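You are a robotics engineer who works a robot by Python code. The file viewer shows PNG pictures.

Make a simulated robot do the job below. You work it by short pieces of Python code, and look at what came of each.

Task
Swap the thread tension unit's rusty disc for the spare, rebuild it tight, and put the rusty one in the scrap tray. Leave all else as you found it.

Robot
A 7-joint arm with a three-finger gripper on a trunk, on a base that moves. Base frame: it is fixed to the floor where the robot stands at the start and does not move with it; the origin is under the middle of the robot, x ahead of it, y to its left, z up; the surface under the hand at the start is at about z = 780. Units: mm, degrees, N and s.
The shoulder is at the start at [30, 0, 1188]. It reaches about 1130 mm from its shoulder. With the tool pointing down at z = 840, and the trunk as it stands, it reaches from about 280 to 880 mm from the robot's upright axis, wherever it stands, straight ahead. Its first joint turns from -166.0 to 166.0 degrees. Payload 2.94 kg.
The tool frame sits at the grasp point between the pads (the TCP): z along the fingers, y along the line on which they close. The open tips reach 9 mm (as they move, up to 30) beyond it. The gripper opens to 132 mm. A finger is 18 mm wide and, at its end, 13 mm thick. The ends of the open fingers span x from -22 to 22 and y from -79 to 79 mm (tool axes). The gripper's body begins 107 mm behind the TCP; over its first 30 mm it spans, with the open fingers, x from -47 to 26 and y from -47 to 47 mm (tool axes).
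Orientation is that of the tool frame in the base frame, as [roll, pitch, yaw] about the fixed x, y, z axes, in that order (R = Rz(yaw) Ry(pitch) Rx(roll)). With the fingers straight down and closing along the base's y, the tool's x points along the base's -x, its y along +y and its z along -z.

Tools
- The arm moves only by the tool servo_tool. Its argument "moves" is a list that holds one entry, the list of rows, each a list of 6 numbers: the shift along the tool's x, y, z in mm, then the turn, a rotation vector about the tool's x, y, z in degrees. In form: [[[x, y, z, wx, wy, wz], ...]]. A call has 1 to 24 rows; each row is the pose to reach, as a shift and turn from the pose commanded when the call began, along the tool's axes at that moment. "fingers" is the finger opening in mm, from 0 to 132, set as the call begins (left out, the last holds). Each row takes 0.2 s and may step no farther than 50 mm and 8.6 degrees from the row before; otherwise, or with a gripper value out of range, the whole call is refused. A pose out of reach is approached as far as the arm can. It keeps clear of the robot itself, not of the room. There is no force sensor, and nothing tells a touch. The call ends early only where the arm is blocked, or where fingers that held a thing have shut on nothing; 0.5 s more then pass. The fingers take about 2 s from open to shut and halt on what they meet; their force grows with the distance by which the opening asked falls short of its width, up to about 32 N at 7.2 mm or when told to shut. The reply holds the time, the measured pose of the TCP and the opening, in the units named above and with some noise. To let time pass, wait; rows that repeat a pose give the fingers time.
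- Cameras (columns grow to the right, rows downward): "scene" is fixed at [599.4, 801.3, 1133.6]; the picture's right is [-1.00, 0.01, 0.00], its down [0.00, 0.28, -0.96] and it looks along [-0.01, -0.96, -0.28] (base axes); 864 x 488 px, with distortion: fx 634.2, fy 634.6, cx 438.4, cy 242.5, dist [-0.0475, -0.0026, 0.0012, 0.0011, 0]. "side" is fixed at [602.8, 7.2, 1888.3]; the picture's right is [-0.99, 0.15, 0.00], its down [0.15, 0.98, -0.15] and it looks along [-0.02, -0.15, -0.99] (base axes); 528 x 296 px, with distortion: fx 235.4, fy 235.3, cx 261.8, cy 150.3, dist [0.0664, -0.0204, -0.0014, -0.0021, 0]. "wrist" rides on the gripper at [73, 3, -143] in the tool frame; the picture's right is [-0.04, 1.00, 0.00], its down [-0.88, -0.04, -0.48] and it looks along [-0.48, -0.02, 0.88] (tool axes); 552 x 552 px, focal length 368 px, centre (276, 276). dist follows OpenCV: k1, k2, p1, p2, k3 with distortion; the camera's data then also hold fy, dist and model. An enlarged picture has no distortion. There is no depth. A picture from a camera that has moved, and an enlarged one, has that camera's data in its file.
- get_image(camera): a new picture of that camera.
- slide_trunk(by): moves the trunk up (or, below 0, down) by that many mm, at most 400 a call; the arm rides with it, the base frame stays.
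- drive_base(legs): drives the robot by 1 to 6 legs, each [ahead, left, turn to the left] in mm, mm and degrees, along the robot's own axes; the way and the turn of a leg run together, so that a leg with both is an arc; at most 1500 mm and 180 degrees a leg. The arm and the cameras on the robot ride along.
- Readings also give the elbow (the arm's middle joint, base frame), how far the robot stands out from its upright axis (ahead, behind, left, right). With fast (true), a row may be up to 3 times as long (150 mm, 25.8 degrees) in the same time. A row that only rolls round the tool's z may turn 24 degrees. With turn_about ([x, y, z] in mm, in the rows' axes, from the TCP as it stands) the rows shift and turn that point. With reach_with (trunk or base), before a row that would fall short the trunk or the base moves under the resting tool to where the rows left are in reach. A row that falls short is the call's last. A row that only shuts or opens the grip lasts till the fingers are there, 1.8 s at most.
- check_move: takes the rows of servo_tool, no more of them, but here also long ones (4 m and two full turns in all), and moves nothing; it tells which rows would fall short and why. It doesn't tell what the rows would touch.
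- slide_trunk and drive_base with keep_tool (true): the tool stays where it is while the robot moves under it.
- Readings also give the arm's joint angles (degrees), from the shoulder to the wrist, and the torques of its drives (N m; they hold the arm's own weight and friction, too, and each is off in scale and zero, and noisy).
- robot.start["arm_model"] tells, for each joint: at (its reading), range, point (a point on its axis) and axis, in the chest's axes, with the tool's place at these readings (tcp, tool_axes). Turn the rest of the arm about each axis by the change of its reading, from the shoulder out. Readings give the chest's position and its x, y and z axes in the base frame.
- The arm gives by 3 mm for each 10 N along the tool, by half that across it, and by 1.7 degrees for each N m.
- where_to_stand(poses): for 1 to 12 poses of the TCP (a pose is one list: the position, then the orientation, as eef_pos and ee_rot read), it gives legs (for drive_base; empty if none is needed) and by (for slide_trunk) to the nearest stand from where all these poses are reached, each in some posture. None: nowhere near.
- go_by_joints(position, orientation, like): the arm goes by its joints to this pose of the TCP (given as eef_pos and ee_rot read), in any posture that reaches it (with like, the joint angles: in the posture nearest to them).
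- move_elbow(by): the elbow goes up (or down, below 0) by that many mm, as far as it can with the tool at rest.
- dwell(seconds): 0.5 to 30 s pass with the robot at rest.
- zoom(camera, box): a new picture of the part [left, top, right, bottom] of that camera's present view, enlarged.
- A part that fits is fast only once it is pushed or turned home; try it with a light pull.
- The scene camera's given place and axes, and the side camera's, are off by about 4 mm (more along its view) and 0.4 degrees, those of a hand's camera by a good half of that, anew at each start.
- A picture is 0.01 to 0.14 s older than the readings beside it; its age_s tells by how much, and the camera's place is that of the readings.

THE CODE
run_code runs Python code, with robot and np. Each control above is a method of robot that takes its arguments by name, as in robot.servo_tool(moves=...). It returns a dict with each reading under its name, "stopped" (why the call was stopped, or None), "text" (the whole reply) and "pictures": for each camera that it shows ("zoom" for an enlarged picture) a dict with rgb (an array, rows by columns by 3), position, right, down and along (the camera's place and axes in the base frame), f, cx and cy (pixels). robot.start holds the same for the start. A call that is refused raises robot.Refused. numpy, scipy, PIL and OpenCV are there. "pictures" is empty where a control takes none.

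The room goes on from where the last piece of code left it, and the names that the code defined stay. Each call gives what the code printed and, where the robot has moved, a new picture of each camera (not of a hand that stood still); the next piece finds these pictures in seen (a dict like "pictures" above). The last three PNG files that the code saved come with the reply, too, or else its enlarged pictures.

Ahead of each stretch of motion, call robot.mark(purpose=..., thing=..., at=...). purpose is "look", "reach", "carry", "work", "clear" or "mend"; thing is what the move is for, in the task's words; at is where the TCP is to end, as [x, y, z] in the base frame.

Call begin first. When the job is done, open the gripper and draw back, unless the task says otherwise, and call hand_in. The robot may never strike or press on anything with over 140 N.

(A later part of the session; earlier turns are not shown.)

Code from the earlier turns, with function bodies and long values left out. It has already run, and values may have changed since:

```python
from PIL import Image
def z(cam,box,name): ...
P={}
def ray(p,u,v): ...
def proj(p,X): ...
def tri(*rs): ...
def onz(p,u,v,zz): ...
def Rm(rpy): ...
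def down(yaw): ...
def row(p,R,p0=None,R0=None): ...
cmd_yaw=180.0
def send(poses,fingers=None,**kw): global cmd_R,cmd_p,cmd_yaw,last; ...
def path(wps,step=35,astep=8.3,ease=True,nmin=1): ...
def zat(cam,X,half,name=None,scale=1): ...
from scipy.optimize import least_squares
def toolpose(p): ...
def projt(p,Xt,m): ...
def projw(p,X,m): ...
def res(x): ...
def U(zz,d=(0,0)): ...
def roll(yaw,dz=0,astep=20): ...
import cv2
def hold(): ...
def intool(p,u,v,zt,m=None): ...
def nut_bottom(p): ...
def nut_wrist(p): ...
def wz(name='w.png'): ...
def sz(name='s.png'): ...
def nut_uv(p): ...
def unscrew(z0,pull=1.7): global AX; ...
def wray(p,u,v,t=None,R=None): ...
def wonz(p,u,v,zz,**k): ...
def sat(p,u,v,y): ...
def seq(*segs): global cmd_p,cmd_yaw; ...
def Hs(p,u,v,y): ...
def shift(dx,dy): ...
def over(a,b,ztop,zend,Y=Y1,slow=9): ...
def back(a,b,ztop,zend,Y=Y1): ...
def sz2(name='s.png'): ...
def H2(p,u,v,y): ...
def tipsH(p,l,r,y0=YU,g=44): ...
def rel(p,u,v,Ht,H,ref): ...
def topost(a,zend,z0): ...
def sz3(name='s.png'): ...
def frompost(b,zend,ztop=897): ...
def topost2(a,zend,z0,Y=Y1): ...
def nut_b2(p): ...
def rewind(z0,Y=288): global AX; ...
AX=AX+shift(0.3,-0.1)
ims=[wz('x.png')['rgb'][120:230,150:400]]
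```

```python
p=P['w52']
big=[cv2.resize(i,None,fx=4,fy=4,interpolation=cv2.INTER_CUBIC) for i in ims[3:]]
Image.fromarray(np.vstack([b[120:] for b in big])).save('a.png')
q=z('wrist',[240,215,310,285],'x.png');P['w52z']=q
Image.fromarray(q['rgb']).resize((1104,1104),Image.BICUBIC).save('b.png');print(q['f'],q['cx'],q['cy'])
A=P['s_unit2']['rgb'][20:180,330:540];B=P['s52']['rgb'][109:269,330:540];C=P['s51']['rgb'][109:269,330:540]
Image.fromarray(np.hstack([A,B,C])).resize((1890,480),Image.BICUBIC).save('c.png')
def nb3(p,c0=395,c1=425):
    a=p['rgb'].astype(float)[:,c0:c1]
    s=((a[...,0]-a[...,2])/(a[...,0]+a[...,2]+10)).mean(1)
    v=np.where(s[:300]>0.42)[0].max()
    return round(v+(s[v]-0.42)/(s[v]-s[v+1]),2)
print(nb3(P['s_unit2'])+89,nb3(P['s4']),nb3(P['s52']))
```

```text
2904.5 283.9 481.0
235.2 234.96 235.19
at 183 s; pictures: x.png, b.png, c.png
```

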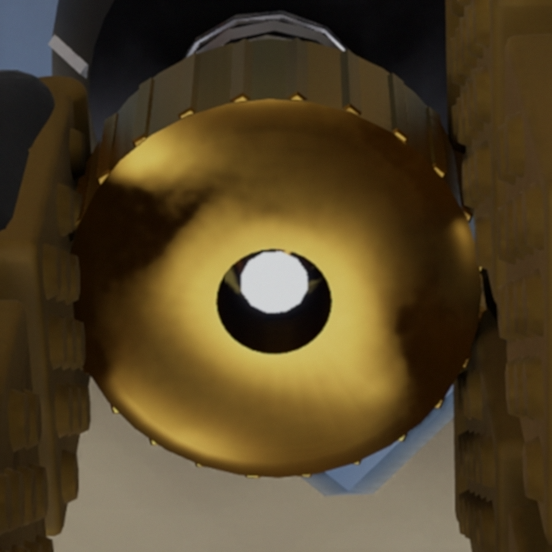

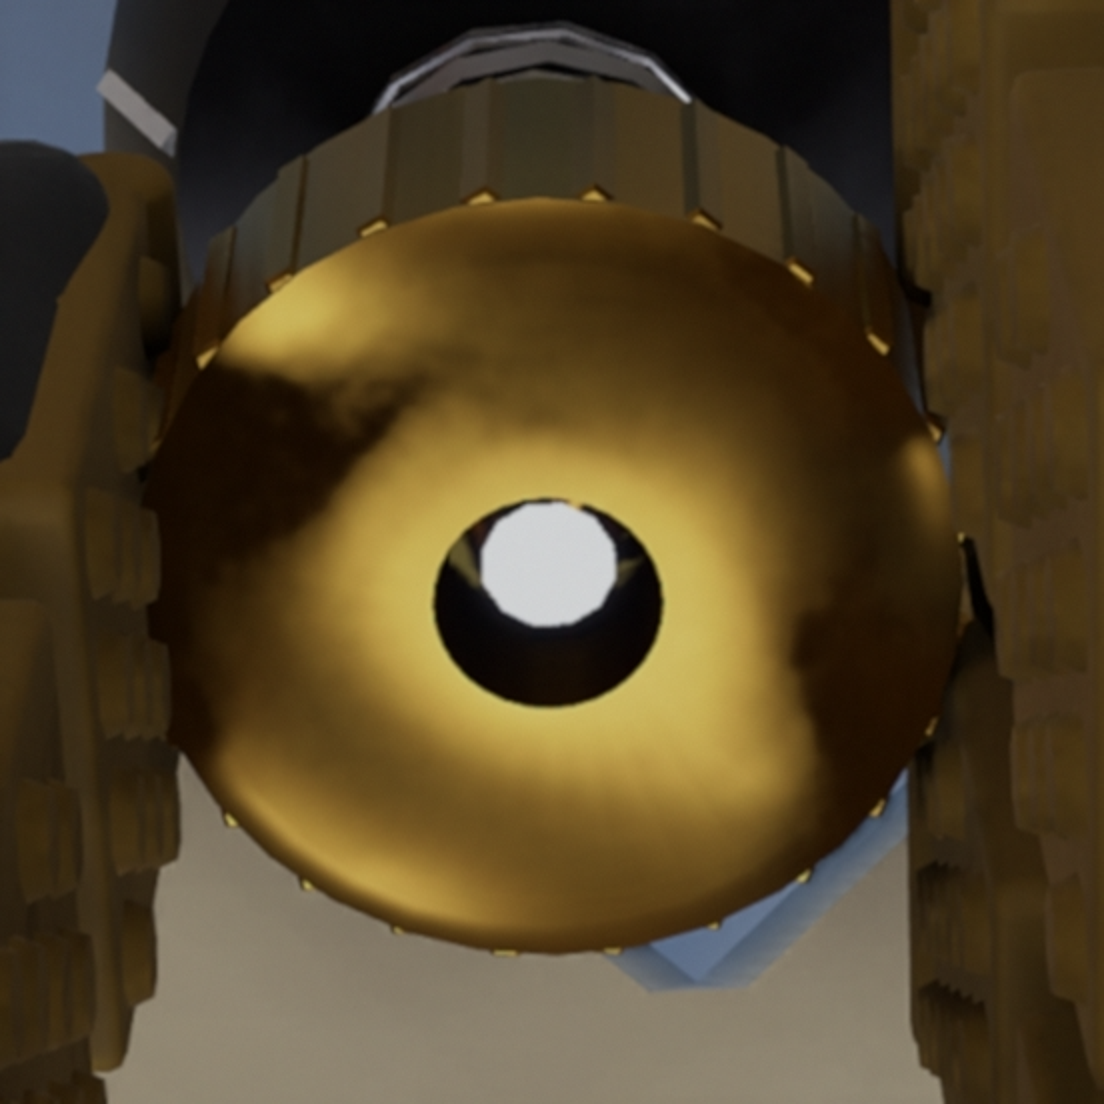

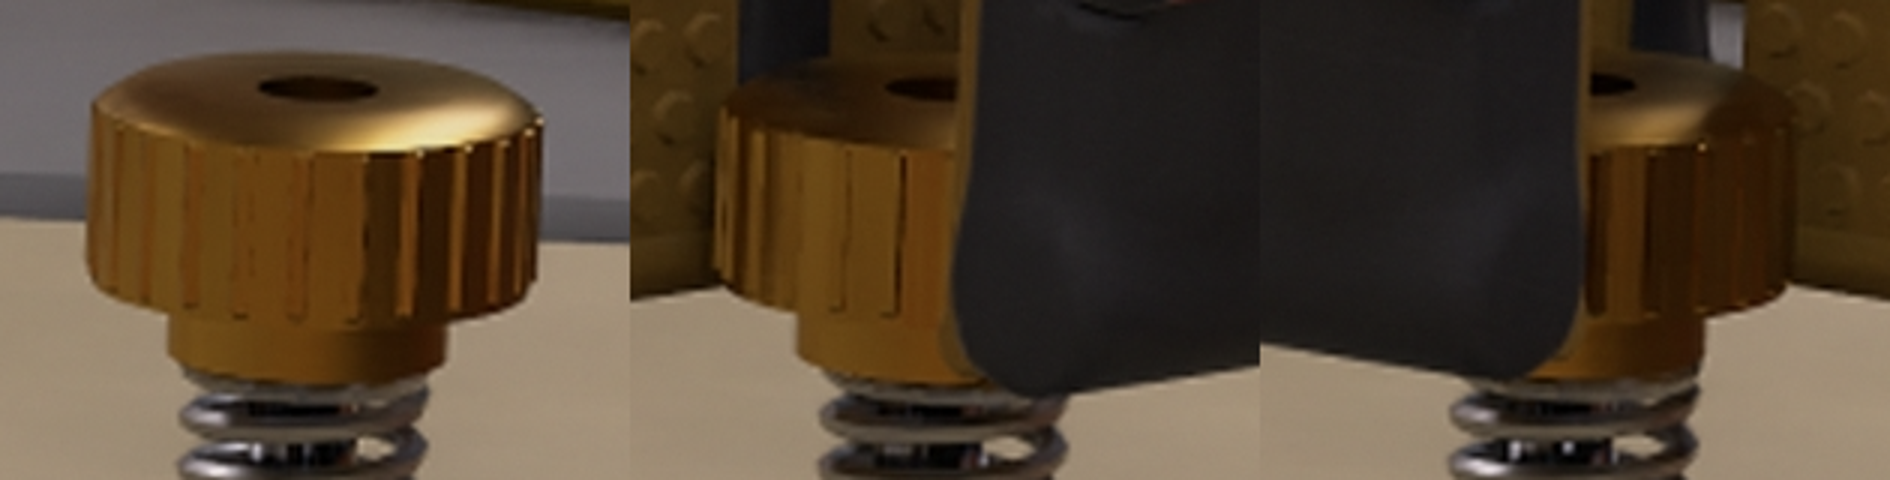

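```python
q=P['w52z']
pts=[(205,357),(281,284),(374,228),(481,198),(595,194),(706,219),(800,269),(878,343),(935,428),(962,538),(932,727),(878,808),(803,876),(714,925),(613,950),(505,954),(397,931),(306,885),(231,821)]
X=np.array([intool(q,u/2,v/2,16.3)[:2] for u,v in pts])
s=least_squares(lambda c:np.linalg.norm(X-c[:2],axis=1)-c[2],[0,0,13]);c=s.x;print(c)
an=np.degrees(np.arctan2(X[:,1]-c[1],X[:,0]-c[0]));print(an.round(1),(an%15).round(1))
fr={3:[(88,821),(143,790),(205,771),(270,769),(335,783),(390,813),(440,853)],4:[(138,1025),(197,1002),(262,997),(326,1008),(383,1034)],5:[(105,1277),(160,1246),(224,1229),(288,1230),(352,1248),(407,1280)],6:[(105,1508),(162,1478),(227,1463),(291,1467),(353,1487),(407,1521)],7:[(83,1733),(138,1700),(203,1681),(268,1681),(332,1696),(388,1728)]}
yw={3:84,4:71.6,5:58.5,6:45.4,7:32.4}
for k,pp in fr.items():
    X=np.array([intool(P['w52'],150+u/2,120+(v-220*k)/2,16.3)[:2] for u,v in pp])
    def f(x):
        a=np.radians(x[2]+15*np.arange(len(X)));return (X-x[:2]-c[2]*np.c_[np.cos(a),np.sin(a)]).ravel()
    s=least_squares(f,[0,0,-35]);print(k,s.x.round(2),np.abs(s.fun).max().round(2),'world',round((s.x[2]+84-yw[k])%15,1))
Image.fromarray(np.vstack([b[120:] for b in big])).save('a.png')
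```

```text
[-1.91825617 -0.08407033 12.46981781]
[ -51.2  -36.3  -21.4   -6.5    8.6   23.7   38.1   53.2   68.    84.9
  114.2  128.7  143.6  158.3  173.2 -171.5 -155.8 -141.1 -126.6] [8.8 8.7 8.6 8.5 8.6 8.7 8.1 8.2 8.  9.9 9.2 8.7 8.6 8.3 8.2 8.5 9.2 8.9
 8.4]
3 [ -0.26   0.28 -37.08] 0.15 world 7.9
4 [ -0.76   0.51 -25.25] 0.18 world 2.2
5 [ -1.37   0.59 -34.5 ] 0.11 world 6.0
6 [ -2.17   0.21 -32.37] 0.1 world 6.2
7 [ -1.95  -0.15 -36.1 ] 0.1 world 0.5
at 183 s; pictures: a.png
```

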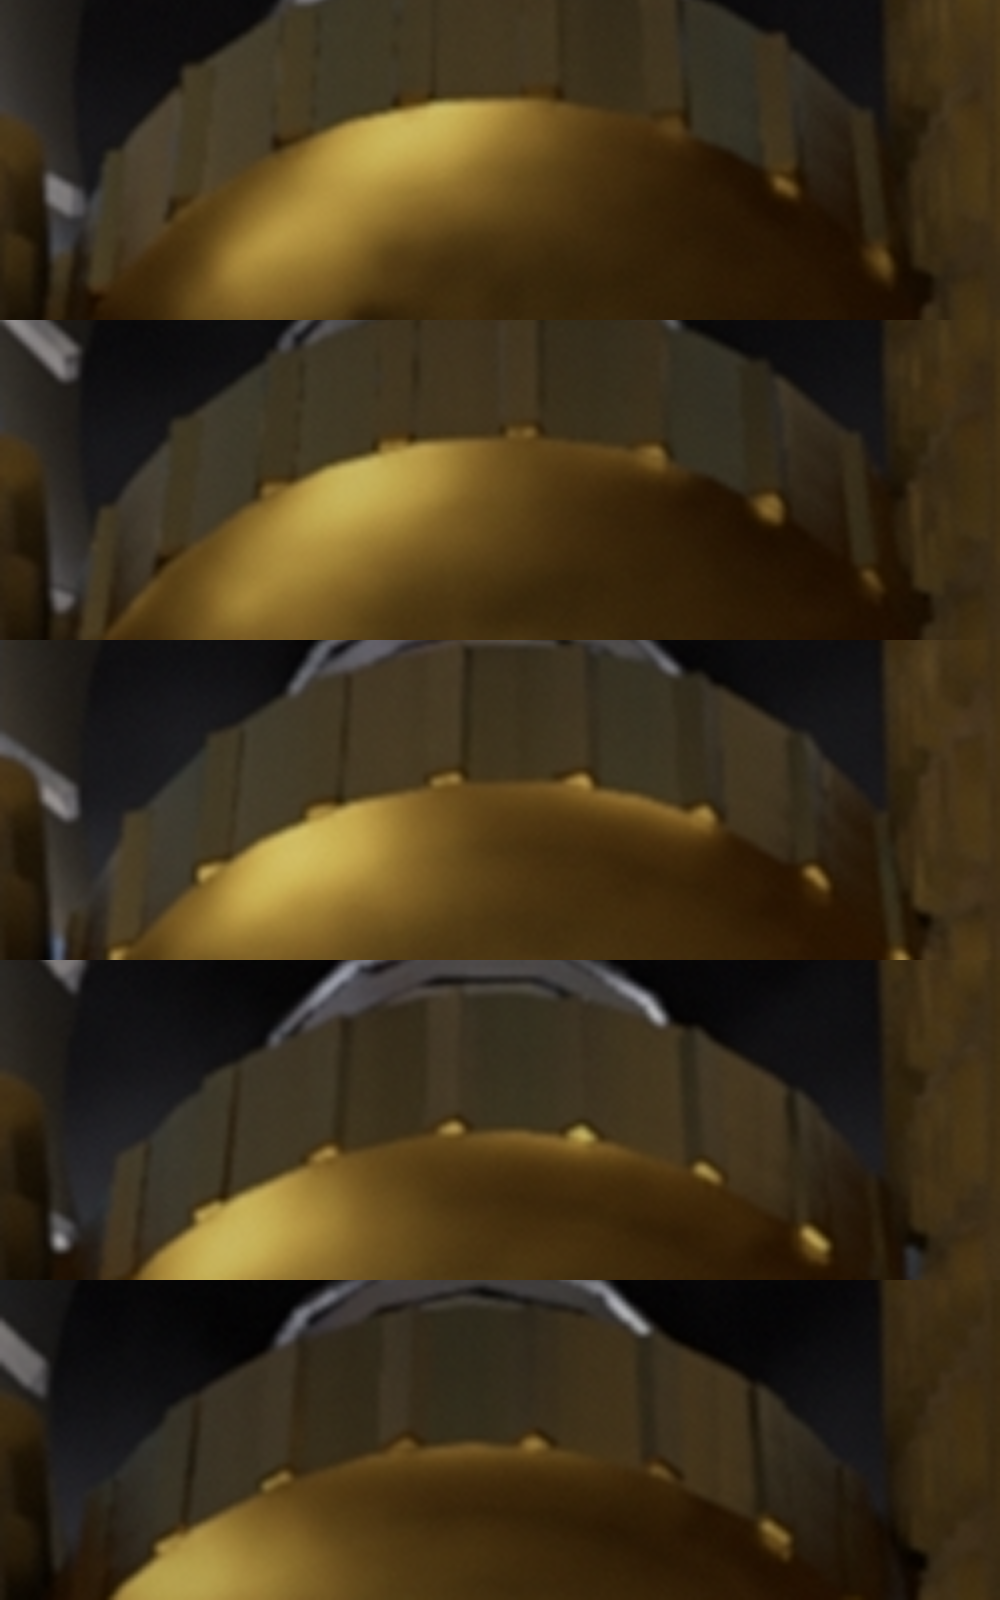

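```python
robot.mark(purpose='work',thing='tension unit nut',at=list(U(877.0)))
Q=[]
for i,yy in enumerate((15,-2)):
    send(path([(U(877.0),yy)],astep=6),fingers=0)
    q=z('wrist',[240,215,310,285],'x.png');Q.append((q,last['ee_rot'][2]))
    Image.fromarray(q['rgb']).resize((1104,1104),Image.BICUBIC).save('q%d.png'%i)
Image.fromarray(Q[0][0]['rgb']).resize((1104,1104),Image.BICUBIC).save('a.png')
Image.fromarray(Q[1][0]['rgb']).resize((1104,1104),Image.BICUBIC).save('b.png')
P['s53']=sz('c.png')
```

```text
t 183.7 cmd [ 398.3 -530.3  877. ] 15.0 | pos [396.9, -529.1, 877.5] [-179.8, -0.2, 15.9] gap 22.8 stop None
    q [55.5, 33.9, 28.5, 77.9, 0.6, 39.4, 108.1] tq [3.72, -30.02, -16.04, -8.41, -0.11, 0.22, 0.66]
t 184.9 cmd [ 398.3 -530.3  877. ] -2.0 | pos [395.9, -529.4, 876.3] [-179.8, 0.2, -1.9] gap 22.2 stop None
    q [55.4, 34.1, 28.4, 77.7, 0.0, 39.7, 126.4] tq [2.76, -29.08, -16.44, -9.49, -0.32, -0.63, 0.17]
at 185 s; pictures: scene, wrist, side, a.png, b.png, c.png
```

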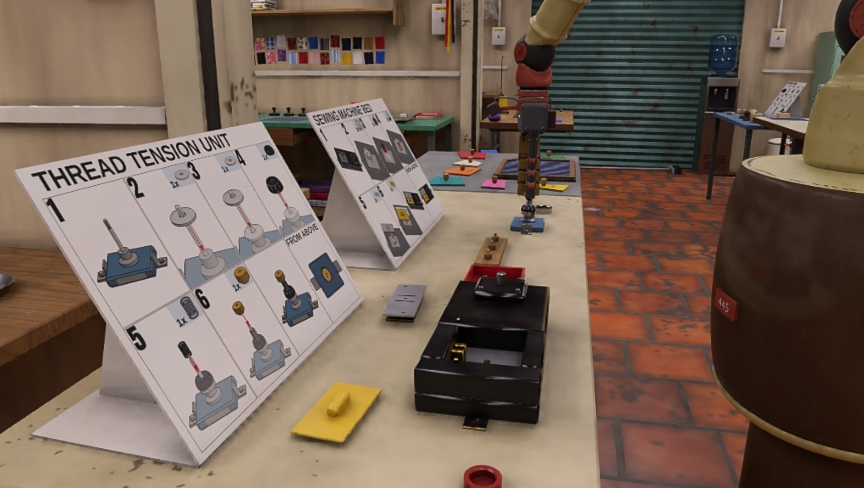

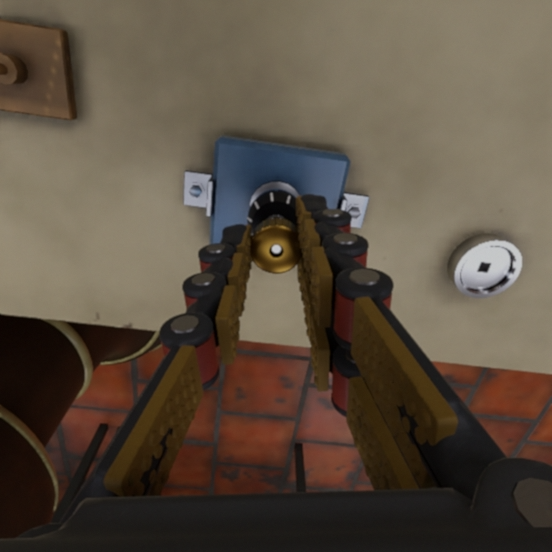

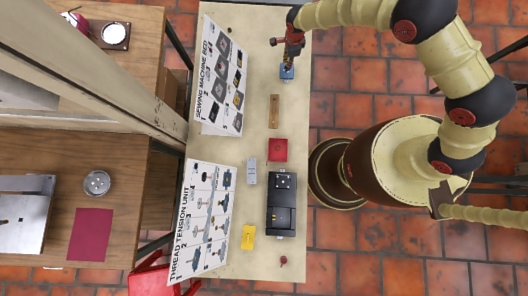

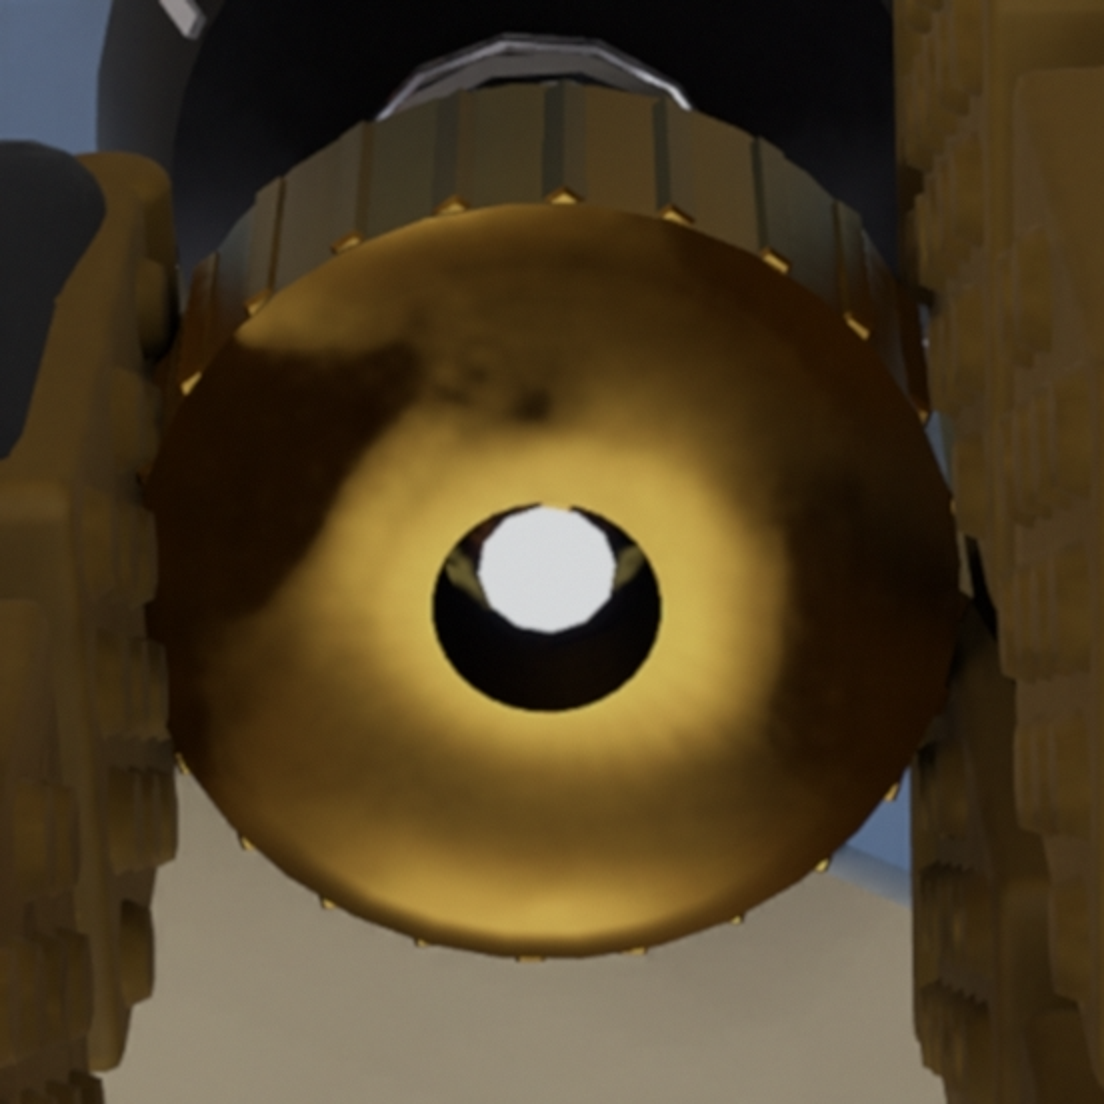

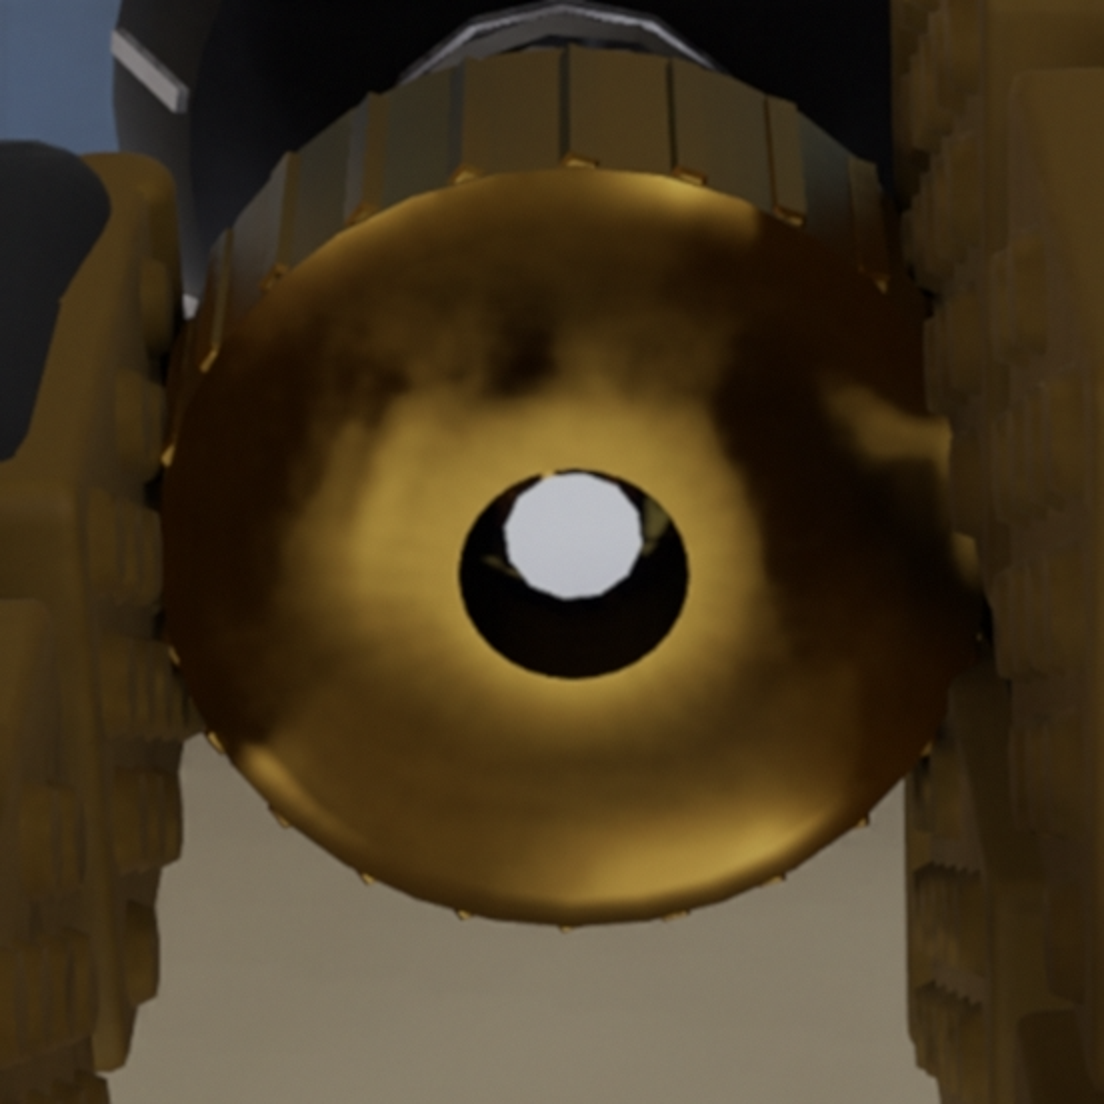

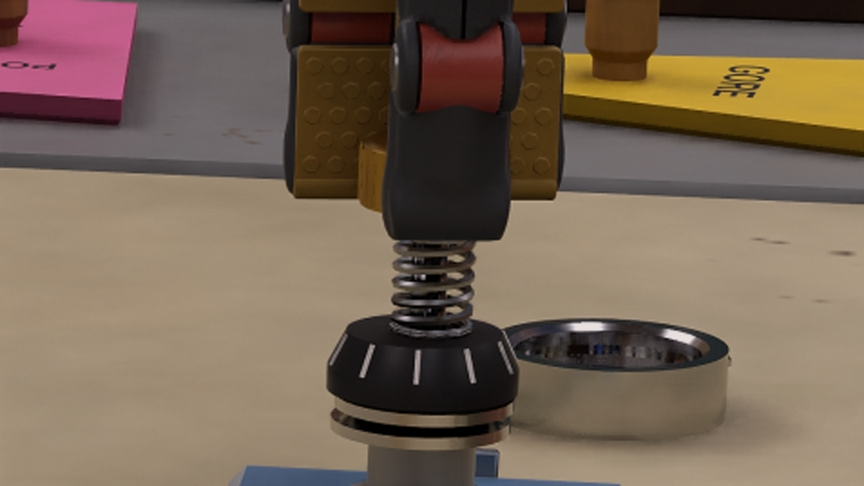

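```python
robot.mark(purpose='clear',thing='tension unit nut',at=[365,-490,985])
send(hold(),fingers=50)
send(seq((U(885),-2,8),(U(920),-2,18),([370,-497,975],-2,28),([365,-490,985],-2,9)),fingers=90)
P['s54']=z('scene',[513,187,545,225],'x.png')
Image.fromarray(np.hstack([P['s_unit2']['rgb'][:,200:650],P['s54']['rgb'][:,200:650]])).resize((1800,972),Image.BICUBIC).save('a.png')
print(nut_b2(P['s_unit2']),nut_b2(P['s54']),nb3(P['s_unit2']),nb3(P['s54']))
P['t55']=z('side',[230,25,330,175],'x.png')
Image.fromarray(np.vstack([P['t_all']['rgb'],P['t55']['rgb']])).resize((1056,1184),Image.BICUBIC).save('b.png')
z('side',[257,134,297,166],'c.png')
```

```text
t 185.8 cmd [ 398.3 -530.3  877. ] -2.0 | pos [395.5, -529.7, 878.1] [-179.9, -0.3, -1.9] gap 50.3 stop None
    q [55.6, 33.9, 28.5, 77.8, 0.6, 39.4, 125.8] tq [0.27, -28.86, -15.34, -8.89, -0.08, -0.17, -0.05]
t 187.9 cmd [ 365. -490.  985.] -2.0 | pos [360.9, -489.6, 985.4] [-179.9, -0.3, -1.9] gap 90.3 stop None
    q [56.1, 19.4, 27.8, 88.1, 0.5, 44.5, 125.4] tq [-0.23, -24.39, -16.16, -9.64, -0.09, 0.03, 0.16]
147.45064724009723 147.06987407503559 146.2 146.24
at 188 s; pictures: scene, wrist, side, x.png, b.png, c.png
```

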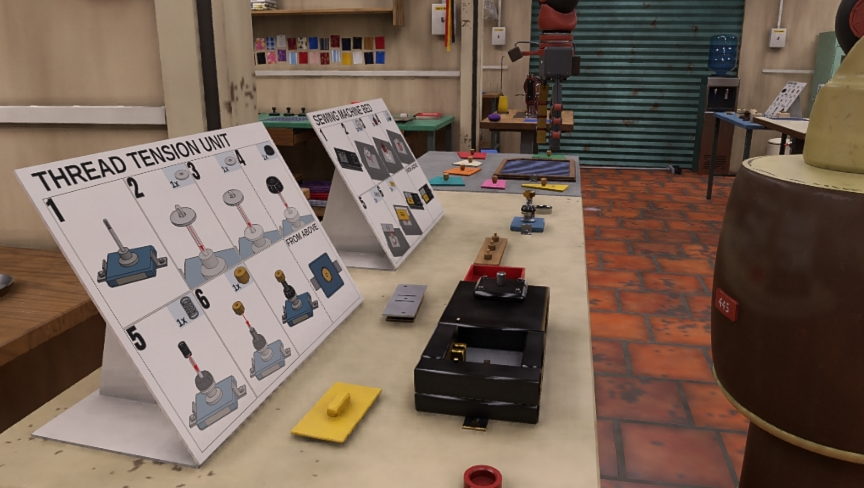

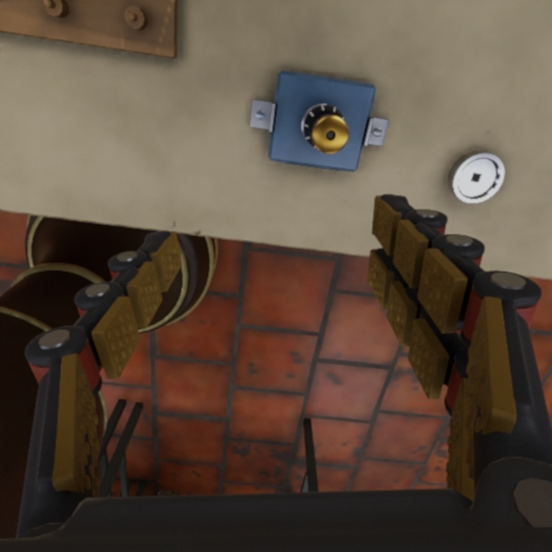

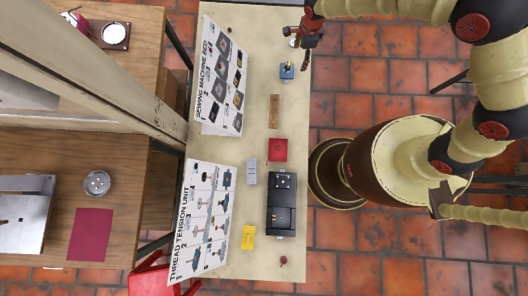

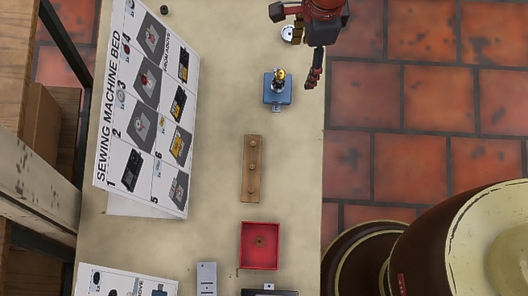

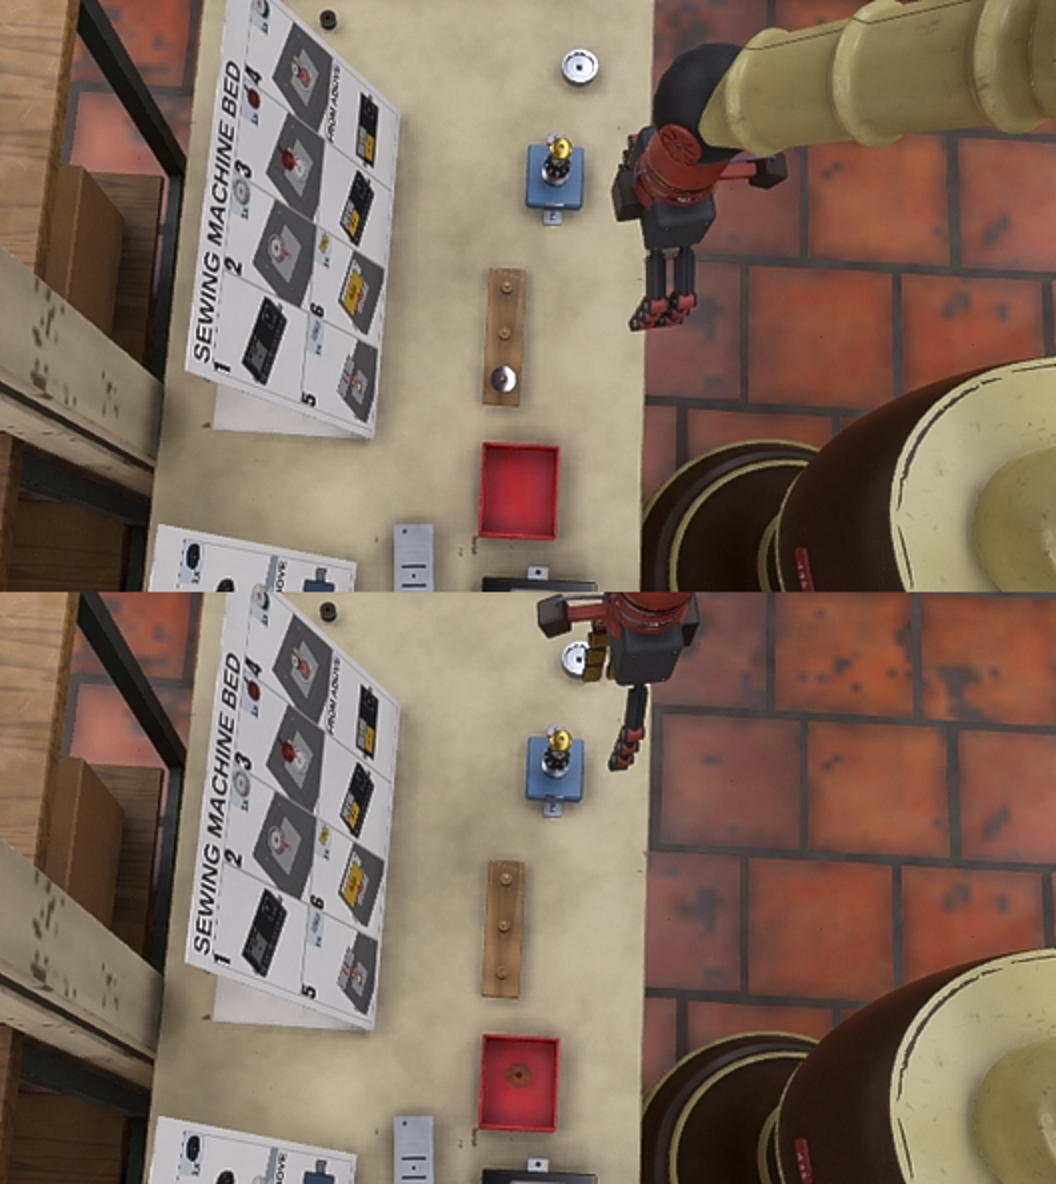

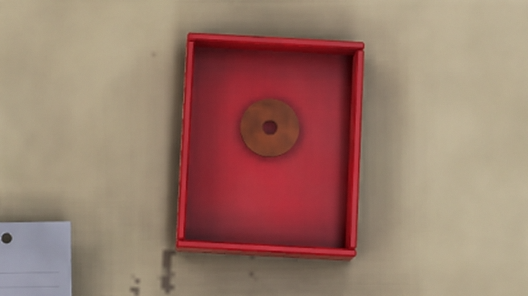

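View /workdir/runs/start0/a.png

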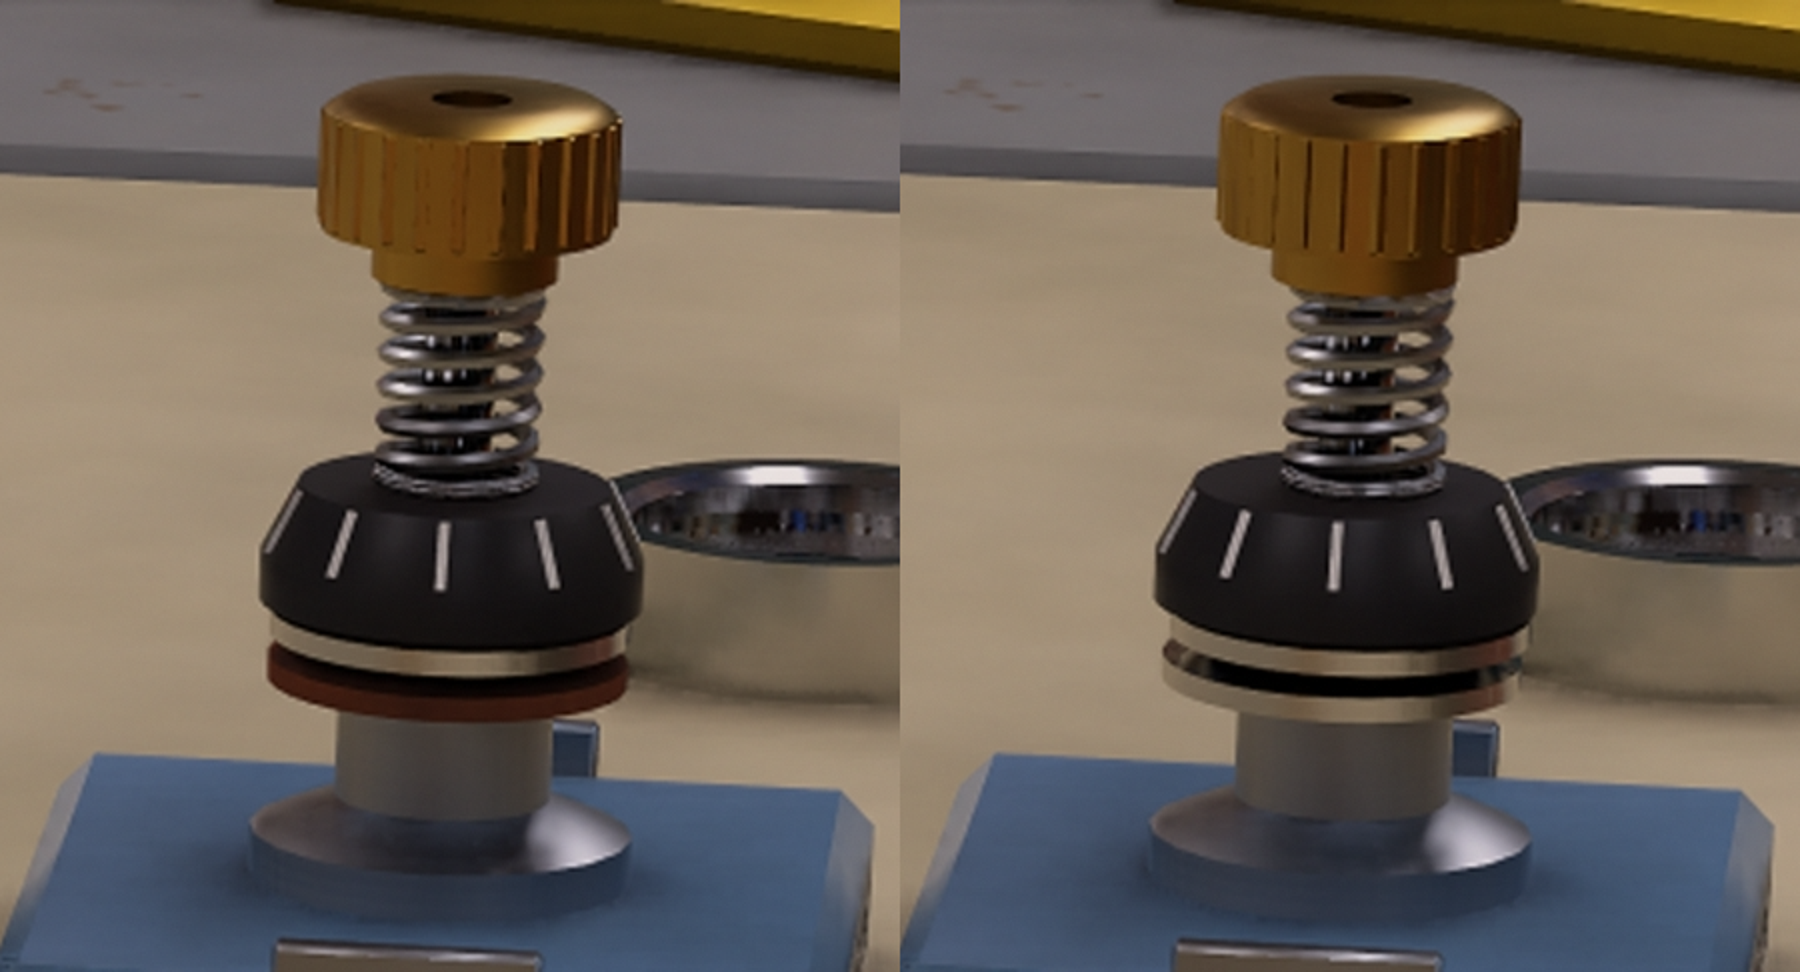

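Request:
hand_in()

```text
Handed in.
```

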